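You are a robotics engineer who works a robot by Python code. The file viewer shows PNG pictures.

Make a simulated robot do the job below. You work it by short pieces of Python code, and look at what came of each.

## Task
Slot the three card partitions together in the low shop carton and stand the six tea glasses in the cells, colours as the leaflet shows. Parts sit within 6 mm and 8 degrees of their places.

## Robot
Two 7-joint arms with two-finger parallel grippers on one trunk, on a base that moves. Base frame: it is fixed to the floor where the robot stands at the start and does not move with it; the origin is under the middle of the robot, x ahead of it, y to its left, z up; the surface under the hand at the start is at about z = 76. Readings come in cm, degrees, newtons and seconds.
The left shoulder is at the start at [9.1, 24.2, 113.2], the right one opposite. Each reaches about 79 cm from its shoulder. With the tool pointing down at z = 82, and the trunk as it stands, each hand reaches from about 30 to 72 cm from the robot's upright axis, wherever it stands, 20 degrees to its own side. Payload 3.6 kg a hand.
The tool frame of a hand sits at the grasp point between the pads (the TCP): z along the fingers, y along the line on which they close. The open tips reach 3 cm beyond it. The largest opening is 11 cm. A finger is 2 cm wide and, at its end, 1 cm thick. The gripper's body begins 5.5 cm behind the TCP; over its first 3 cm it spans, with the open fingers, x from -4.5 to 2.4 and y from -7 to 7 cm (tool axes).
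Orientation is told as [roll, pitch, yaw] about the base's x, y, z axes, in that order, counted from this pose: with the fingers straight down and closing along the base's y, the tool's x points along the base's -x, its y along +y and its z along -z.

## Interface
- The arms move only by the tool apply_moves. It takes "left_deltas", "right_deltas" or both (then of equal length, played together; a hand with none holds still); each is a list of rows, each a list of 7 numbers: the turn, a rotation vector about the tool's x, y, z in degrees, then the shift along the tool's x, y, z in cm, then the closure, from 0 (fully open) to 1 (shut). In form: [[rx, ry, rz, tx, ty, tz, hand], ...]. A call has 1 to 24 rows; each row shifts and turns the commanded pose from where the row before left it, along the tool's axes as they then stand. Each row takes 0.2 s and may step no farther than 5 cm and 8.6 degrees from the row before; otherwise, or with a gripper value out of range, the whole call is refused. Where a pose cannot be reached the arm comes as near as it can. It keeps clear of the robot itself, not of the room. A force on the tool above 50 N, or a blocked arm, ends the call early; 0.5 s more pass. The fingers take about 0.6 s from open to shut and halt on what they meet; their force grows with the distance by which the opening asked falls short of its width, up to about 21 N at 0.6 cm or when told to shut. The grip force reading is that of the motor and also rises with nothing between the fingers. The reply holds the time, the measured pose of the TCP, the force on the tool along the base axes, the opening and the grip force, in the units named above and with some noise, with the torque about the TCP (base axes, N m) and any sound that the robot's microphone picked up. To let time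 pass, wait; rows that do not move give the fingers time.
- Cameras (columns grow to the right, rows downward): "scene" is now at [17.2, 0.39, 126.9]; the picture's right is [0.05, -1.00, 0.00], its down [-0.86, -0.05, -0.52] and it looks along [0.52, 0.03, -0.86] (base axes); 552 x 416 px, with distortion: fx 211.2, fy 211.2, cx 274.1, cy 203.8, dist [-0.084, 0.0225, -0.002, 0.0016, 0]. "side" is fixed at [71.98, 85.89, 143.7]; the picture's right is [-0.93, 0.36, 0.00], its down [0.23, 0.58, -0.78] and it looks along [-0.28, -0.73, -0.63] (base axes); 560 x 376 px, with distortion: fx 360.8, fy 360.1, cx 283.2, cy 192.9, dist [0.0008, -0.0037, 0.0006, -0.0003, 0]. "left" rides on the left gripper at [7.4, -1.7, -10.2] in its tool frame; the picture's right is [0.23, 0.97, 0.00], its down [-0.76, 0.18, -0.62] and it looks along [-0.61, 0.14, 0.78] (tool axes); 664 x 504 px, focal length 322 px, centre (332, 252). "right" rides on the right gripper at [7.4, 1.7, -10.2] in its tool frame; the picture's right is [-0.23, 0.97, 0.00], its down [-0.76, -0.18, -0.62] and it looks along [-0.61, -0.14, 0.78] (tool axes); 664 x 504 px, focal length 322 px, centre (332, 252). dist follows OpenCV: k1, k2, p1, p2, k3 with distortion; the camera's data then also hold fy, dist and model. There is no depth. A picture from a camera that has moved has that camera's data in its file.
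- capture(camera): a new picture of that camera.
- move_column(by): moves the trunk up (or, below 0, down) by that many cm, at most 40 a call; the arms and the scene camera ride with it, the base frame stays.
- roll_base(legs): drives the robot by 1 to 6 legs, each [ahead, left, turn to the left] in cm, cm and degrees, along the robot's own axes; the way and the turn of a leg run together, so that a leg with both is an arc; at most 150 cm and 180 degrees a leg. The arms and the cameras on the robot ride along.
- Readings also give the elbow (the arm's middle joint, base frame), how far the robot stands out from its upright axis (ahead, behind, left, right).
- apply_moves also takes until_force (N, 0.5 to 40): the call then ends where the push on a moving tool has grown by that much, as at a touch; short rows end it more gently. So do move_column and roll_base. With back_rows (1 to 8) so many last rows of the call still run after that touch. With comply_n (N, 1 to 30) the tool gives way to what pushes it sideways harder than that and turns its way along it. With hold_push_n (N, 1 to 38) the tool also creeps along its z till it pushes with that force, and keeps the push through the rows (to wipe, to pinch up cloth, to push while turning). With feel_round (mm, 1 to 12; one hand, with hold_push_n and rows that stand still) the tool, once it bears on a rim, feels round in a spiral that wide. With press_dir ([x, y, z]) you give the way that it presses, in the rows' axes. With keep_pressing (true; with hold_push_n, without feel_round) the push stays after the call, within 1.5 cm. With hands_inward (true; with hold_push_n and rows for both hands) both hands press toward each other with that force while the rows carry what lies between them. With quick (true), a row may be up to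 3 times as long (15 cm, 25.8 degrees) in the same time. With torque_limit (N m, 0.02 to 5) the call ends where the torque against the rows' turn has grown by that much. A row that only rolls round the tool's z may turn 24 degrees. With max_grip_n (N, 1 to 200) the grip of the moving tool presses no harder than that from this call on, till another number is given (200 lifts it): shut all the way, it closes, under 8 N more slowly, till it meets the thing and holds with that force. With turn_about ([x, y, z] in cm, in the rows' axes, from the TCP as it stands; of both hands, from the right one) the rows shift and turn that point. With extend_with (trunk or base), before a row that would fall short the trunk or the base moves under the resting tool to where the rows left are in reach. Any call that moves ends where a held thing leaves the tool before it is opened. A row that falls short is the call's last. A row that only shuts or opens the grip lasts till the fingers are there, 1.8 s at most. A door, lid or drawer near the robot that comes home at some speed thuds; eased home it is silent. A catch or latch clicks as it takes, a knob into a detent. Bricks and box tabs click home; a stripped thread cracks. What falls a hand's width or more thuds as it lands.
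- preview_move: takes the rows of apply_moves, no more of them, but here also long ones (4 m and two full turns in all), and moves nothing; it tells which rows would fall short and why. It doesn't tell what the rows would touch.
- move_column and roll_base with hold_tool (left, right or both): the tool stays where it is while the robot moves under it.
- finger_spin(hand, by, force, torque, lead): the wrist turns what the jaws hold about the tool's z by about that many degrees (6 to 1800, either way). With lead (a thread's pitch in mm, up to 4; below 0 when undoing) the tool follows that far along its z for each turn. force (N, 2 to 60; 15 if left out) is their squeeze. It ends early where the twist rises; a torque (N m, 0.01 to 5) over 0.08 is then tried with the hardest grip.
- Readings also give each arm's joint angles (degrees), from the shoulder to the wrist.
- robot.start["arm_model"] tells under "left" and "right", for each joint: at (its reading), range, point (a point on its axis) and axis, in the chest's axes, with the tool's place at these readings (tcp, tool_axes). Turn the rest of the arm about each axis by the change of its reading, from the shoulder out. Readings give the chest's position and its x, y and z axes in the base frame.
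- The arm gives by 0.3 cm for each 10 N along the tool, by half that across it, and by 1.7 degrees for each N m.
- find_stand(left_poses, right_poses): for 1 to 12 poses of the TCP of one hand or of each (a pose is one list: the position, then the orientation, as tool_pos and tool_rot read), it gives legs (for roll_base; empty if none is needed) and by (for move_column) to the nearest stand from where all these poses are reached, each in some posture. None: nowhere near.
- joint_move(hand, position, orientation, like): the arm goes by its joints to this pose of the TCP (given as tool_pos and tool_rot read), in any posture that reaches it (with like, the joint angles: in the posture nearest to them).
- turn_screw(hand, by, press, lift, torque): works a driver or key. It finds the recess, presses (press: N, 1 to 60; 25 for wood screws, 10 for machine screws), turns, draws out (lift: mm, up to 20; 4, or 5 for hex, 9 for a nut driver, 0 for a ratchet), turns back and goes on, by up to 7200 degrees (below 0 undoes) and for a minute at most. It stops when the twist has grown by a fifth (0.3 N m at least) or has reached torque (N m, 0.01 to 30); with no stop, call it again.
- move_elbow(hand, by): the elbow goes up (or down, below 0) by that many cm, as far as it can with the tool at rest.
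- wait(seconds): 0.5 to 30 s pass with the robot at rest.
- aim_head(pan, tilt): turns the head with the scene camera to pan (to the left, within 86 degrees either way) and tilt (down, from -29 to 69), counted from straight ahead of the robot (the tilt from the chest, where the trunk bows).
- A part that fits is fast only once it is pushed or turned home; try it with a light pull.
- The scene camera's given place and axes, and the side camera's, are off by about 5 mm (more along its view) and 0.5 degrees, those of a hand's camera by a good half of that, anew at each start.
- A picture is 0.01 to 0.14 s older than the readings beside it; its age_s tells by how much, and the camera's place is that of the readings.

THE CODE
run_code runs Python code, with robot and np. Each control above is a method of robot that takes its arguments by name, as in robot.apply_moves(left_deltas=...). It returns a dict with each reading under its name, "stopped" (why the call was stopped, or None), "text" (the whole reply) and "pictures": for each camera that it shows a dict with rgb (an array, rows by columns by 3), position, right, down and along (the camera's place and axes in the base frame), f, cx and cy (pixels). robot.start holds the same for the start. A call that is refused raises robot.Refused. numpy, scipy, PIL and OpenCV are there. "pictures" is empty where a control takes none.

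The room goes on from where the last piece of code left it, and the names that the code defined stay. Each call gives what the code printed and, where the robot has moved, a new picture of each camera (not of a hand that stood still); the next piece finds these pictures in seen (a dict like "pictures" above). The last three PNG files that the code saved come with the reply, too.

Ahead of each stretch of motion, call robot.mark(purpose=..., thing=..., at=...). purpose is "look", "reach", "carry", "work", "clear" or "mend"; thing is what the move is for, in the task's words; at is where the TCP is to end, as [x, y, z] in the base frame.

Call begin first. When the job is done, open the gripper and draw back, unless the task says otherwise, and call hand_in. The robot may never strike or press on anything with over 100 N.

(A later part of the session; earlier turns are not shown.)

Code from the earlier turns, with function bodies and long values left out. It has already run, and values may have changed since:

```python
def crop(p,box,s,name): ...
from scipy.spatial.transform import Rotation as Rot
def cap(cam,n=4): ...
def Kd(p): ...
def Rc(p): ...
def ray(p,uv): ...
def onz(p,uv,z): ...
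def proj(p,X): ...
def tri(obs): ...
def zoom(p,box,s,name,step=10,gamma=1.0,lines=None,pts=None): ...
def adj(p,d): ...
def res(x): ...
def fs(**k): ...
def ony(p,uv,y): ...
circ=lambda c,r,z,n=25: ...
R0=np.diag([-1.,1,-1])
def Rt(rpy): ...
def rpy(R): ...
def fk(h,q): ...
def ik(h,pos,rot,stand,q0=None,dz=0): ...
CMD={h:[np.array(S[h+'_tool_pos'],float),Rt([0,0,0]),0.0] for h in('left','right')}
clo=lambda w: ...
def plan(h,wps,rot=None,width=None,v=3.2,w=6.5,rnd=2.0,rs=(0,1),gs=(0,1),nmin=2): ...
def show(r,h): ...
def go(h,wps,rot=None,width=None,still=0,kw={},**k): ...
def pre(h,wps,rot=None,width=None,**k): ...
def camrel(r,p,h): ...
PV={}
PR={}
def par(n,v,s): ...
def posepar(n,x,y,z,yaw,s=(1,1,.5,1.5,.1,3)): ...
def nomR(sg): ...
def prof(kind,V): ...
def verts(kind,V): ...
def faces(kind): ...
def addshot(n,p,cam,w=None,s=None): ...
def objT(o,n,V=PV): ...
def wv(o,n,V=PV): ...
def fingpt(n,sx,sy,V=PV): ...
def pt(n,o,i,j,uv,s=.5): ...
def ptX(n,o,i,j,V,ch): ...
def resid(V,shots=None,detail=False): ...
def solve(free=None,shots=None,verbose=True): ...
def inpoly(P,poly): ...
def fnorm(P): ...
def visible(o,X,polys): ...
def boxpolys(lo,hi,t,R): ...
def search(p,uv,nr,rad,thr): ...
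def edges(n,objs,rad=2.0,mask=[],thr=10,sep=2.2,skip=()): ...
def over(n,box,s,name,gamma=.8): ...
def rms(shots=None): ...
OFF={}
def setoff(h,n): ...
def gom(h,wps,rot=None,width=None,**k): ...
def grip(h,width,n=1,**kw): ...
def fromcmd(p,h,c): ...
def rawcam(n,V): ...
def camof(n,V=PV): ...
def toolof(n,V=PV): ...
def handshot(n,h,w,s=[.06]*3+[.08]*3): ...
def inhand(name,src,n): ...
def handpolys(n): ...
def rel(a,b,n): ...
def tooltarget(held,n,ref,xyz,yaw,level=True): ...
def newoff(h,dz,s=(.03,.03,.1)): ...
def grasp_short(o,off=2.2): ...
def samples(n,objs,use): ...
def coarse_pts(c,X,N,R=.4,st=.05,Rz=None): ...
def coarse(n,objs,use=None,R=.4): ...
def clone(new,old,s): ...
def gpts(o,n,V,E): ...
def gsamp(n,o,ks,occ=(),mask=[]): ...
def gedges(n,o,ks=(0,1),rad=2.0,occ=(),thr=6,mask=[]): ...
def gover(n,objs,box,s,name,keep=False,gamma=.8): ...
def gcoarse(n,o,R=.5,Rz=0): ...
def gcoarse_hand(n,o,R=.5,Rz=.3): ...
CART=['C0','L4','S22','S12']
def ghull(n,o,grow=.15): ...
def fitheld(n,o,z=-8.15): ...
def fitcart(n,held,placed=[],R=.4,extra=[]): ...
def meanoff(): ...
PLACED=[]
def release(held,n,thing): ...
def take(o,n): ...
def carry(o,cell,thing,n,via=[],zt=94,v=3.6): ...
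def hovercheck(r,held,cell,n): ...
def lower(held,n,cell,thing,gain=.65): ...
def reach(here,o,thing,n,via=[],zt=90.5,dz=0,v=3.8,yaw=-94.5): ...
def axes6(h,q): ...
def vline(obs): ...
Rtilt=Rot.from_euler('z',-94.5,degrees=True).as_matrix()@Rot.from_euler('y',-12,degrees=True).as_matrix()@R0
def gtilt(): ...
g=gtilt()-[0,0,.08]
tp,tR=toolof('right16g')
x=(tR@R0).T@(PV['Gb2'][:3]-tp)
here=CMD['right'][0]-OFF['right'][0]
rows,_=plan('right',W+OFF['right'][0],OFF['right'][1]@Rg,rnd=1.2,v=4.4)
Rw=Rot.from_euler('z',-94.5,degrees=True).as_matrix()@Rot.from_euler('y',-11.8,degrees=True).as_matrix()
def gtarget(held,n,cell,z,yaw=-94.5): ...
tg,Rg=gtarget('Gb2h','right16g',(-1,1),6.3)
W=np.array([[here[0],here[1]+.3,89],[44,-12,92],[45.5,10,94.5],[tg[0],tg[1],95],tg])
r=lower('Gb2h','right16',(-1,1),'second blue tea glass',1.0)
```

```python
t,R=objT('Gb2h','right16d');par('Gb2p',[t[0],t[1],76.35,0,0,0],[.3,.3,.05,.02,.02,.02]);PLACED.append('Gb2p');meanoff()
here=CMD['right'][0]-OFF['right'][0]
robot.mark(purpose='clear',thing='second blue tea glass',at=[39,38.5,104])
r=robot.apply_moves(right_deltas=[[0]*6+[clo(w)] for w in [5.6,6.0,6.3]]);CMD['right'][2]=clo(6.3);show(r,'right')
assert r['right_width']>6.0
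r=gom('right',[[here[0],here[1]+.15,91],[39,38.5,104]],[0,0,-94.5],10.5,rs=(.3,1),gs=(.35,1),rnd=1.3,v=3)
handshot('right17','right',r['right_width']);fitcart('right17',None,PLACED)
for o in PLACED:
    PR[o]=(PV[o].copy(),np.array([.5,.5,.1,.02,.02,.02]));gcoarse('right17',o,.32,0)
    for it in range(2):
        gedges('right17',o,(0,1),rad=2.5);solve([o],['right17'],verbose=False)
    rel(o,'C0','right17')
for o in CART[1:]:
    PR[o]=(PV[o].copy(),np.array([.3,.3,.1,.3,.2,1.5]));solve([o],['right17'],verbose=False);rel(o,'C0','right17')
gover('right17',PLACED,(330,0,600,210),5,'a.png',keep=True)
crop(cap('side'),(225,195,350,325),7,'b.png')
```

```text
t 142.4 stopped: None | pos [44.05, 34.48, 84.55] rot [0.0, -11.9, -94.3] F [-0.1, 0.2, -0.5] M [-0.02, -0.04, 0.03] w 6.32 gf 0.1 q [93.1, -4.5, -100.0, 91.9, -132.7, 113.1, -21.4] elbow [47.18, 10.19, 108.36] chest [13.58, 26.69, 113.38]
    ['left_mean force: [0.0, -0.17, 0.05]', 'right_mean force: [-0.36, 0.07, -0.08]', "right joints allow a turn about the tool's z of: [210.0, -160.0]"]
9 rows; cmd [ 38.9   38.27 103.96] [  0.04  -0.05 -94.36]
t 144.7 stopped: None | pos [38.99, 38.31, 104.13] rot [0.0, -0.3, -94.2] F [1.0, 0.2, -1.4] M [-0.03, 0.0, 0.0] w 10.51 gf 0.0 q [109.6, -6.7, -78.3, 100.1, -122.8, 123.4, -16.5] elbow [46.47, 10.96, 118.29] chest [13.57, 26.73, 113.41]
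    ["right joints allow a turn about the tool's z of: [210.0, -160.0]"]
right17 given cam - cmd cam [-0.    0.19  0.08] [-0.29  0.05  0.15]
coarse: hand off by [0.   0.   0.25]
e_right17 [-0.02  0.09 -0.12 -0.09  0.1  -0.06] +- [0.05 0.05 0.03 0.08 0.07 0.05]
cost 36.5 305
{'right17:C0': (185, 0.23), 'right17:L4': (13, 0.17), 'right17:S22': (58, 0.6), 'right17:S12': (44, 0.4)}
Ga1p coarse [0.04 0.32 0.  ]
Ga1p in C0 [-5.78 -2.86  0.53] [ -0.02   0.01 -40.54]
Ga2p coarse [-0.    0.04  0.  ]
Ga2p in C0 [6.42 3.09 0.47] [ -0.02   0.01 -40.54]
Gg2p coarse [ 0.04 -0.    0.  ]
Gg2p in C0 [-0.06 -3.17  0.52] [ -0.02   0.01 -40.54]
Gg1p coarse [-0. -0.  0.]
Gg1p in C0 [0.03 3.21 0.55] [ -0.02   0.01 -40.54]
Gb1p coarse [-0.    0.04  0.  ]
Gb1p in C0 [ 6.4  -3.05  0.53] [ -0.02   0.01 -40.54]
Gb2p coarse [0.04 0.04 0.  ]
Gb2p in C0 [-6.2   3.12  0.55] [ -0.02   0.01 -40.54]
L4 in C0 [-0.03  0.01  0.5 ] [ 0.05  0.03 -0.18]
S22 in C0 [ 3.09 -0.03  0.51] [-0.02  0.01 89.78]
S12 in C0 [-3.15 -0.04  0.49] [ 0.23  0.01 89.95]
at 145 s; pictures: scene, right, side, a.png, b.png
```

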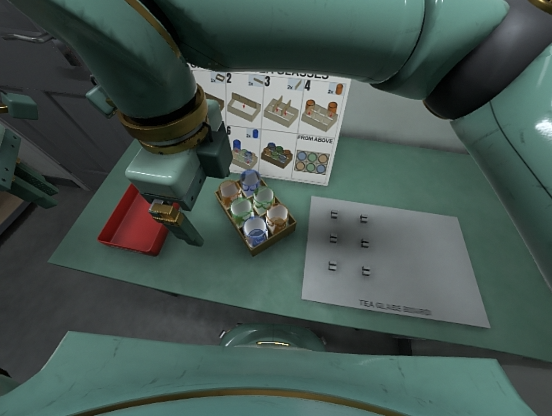

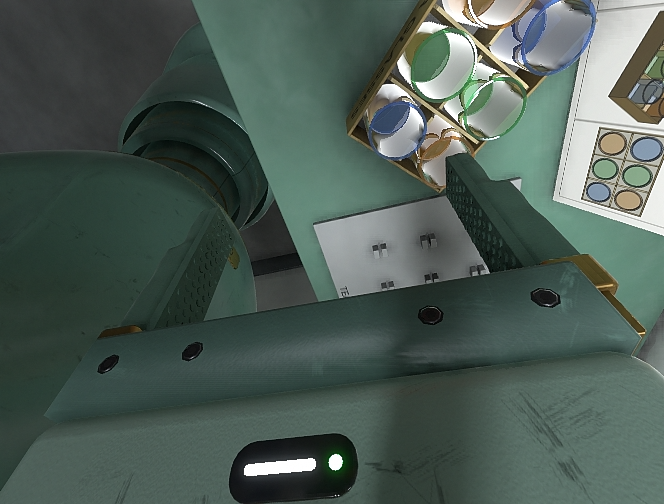

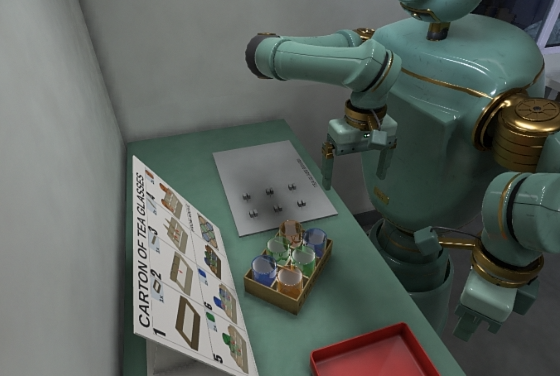

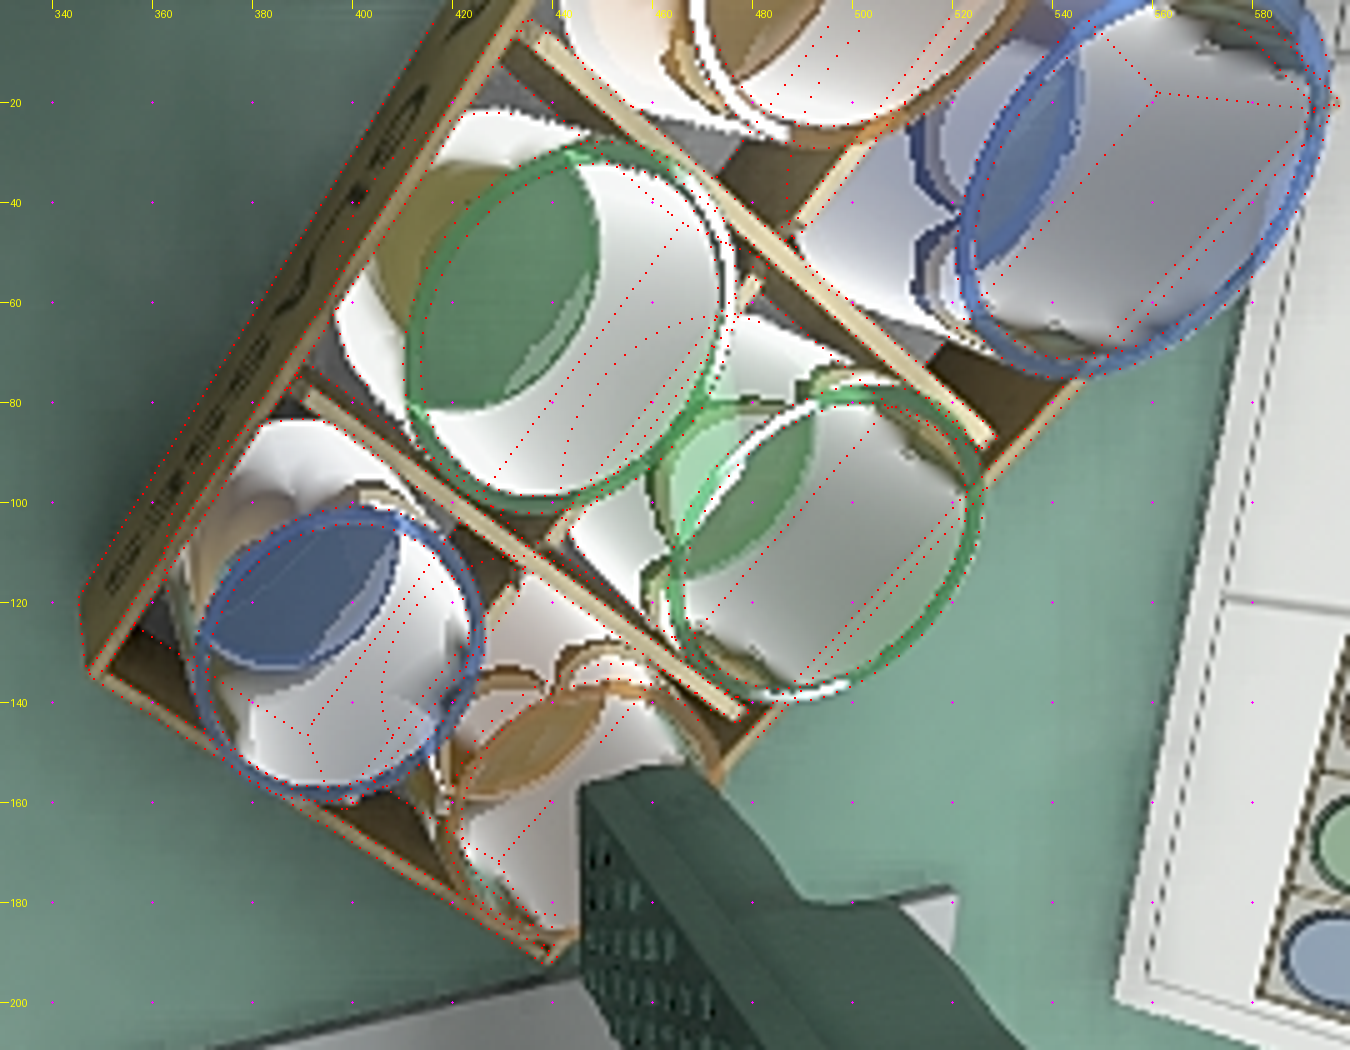

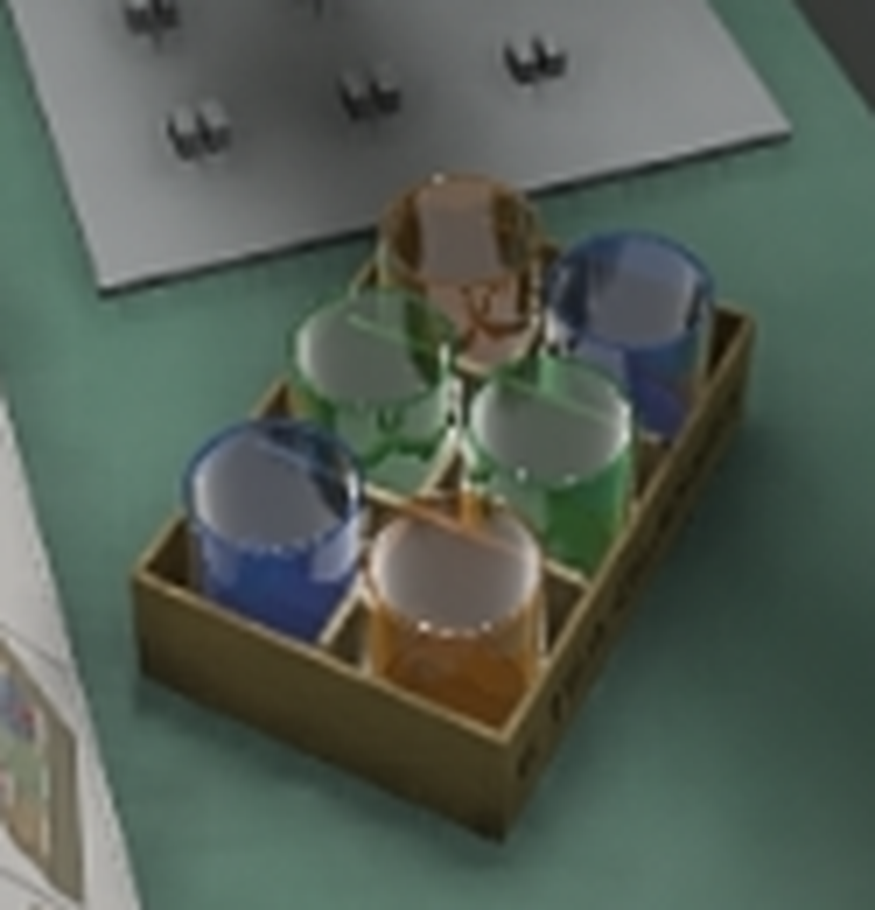

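```python
bad=PV['Ga1p'].copy();PV['Ga1p']=PR['Ga1p'][0].copy()
addshot('side30',cap('side',8),'side',s=[.05]*6);addshot('scene30',cap('scene',8),'scene',s=[.2]*3+[.15]*3)
oth=[o for o in PLACED if o!='Ga1p']
for n in('side30','scene30'):
    for it in range(3):
        for o in oth: gedges(n,o,(0,),rad=1.3)
        edges(n,['C0'],mask=[ghull(n,o) for o in PLACED]);solve(['e_'+n],[n],verbose=False)
for it in range(3):
    for n in('side30','scene30'): gedges(n,'Ga1p',(0,),rad=1.5)
    solve(['Ga1p'],['side30','scene30'],verbose=False)
rel('Ga1p','C0','side30')
for n,box,s,f in[('side30',(262,210,335,275),13,'a.png'),('scene30',(235,185,300,255),13,'b.png'),('right17',(405,120,490,205),11,'c.png')]:
    zoom(camof(n),box,s,f,step=20,gamma=.8,lines=[circ(PV[o],2.73,PV[o][2]+7.41) for o in('Ga1p','Gb2p')])
```

```text
Ga1p in C0 [-6.07 -3.03  0.48] [ -0.02   0.01 -40.54]
at 145 s; pictures: a.png, b.png, c.png
```

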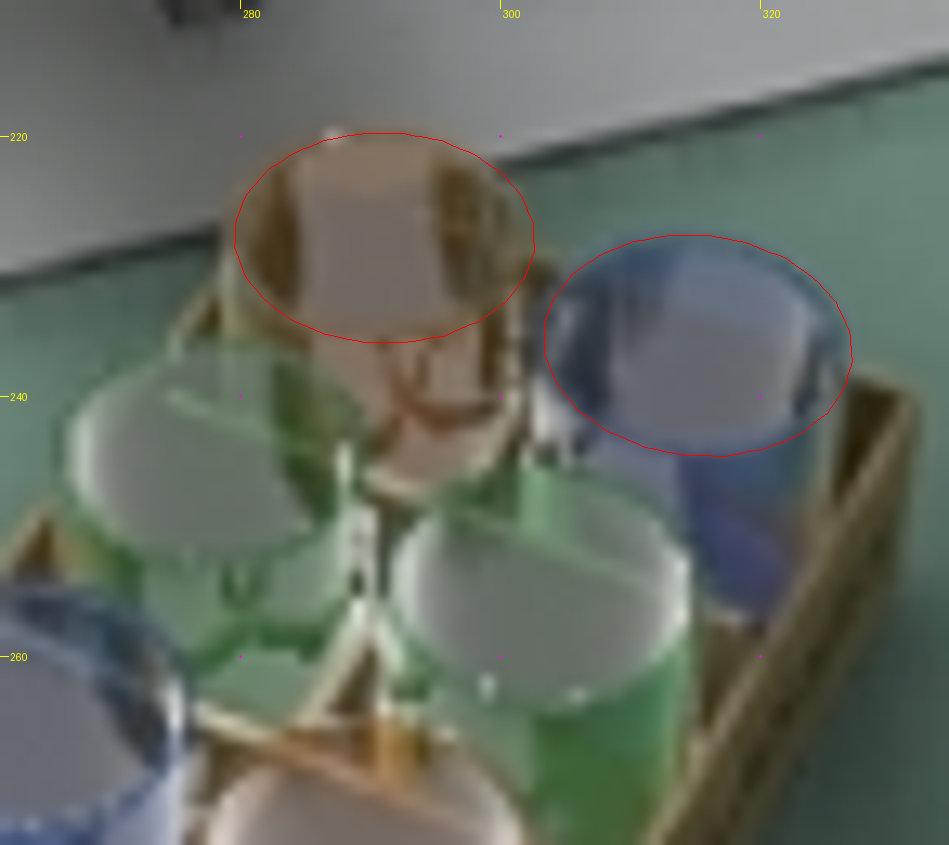

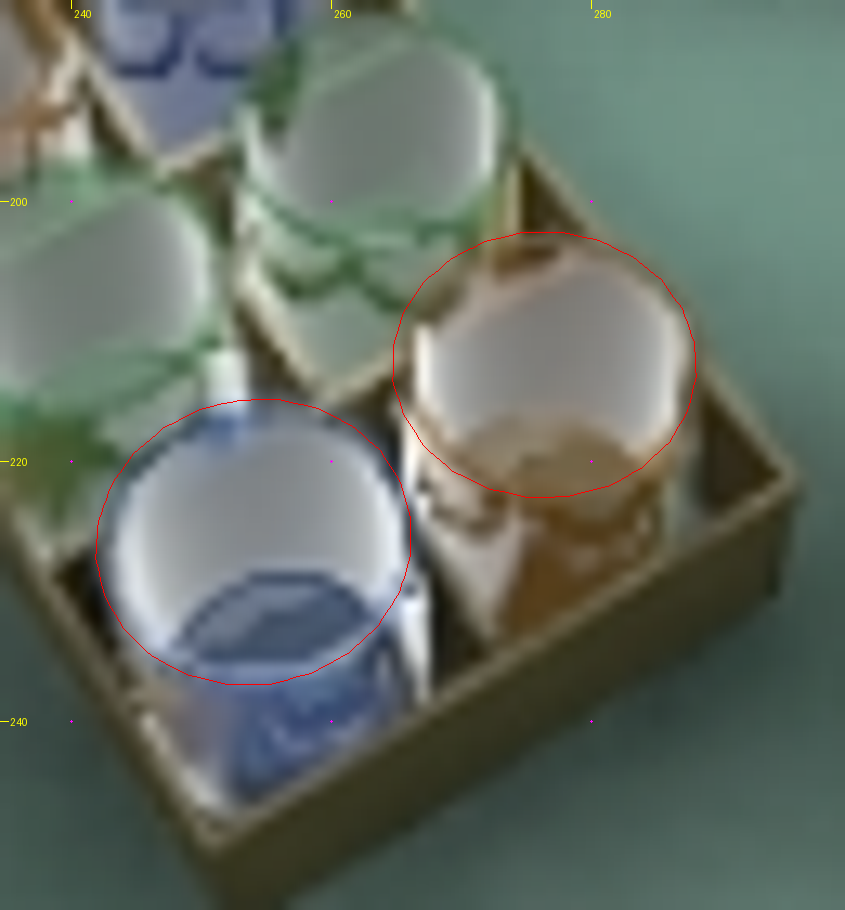

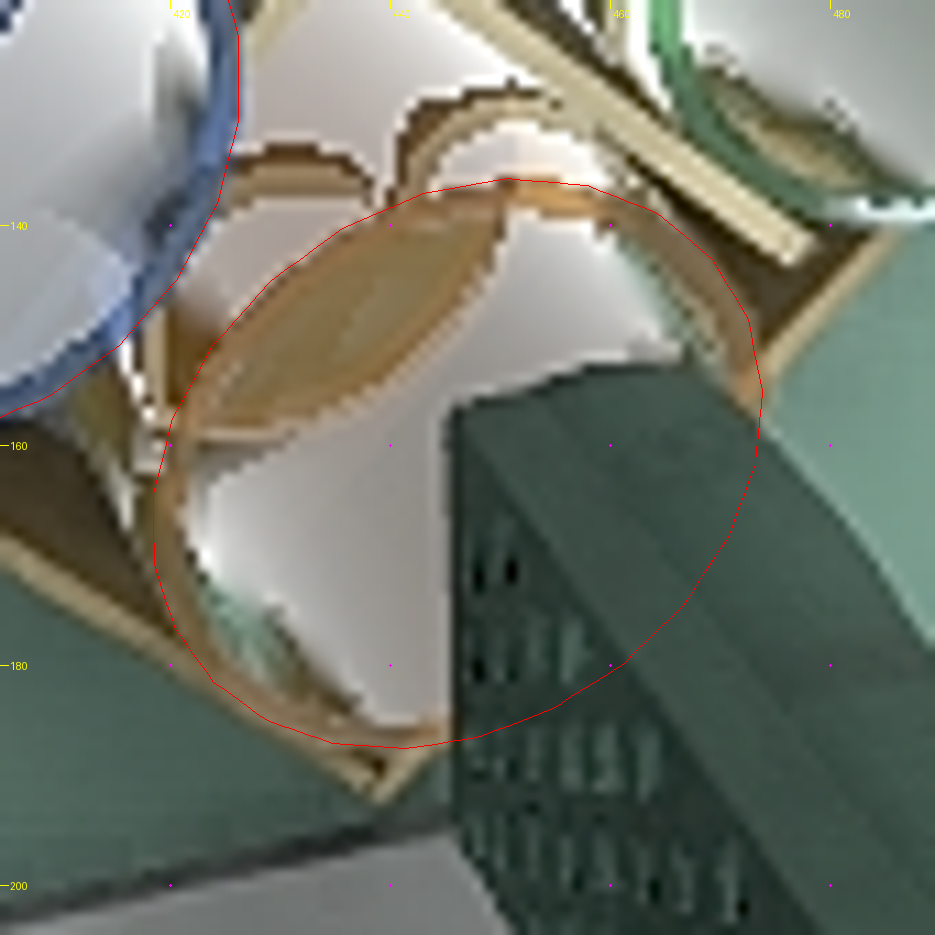

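```python
robot.mark(purpose='clear',thing='carton of tea glasses',at=list(CMD['left'][0]))
r=robot.apply_moves(left_deltas=[[0,0,0,0,0,0,0]]);show(r,'left');show(r,'right')
```

```text
t 145.6 stopped: None | pos [38.55, 69.16, 100.03] rot [0.1, 0.2, 123.8] F [-0.4, 1.0, 0.4] M [0.0, 0.02, -0.02] w 11.01 gf 0.1 q [85.6, 93.0, -61.9, 128.8, -124.1, 122.9, -65.9] elbow [13.15, 82.04, 114.27] chest [13.56, 26.73, 113.42]
    ['left_mean force: [-0.06, -0.06, 0.09]', 'right_mean force: [-0.09, -0.06, 0.08]', "left joints allow a turn about the tool's z of: [100.0, -230.0]"]
t 145.6 stopped: None | pos [38.94, 38.33, 104.18] rot [0.0, -0.3, -94.2] F [0.0, -0.4, -0.5] M [0.0, 0.0, 0.05] w 10.51 gf 0.0 q [109.6, -6.8, -78.2, 100.0, -122.8, 123.4, -16.5] elbow [46.47, 10.96, 118.29] chest [13.56, 26.73, 113.42]
    ['left_mean force: [-0.06, -0.06, 0.09]', 'right_mean force: [-0.09, -0.06, 0.08]', "left joints allow a turn about the tool's z of: [100.0, -230.0]"]
at 146 s; pictures: scene, left, side
```

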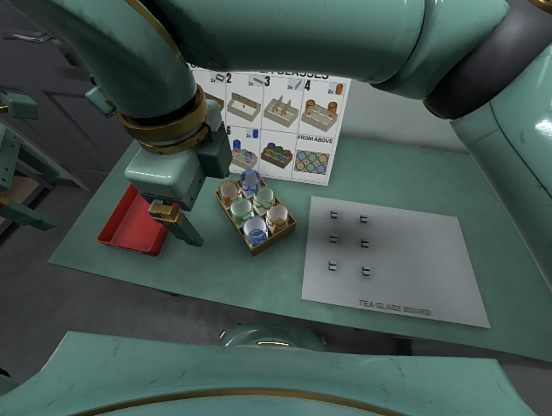

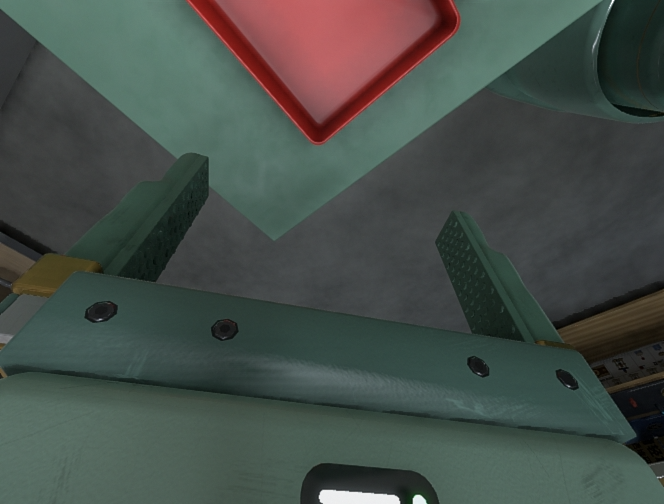

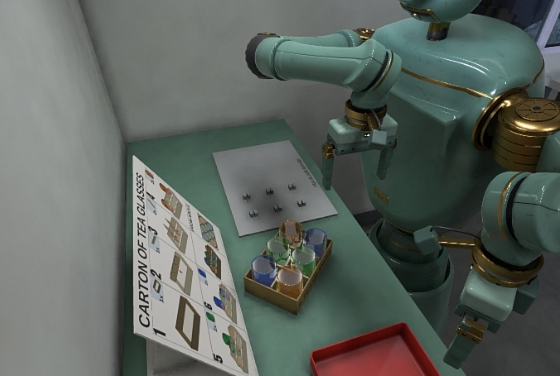

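Request:
hand_in()

```text
Handed in.
```

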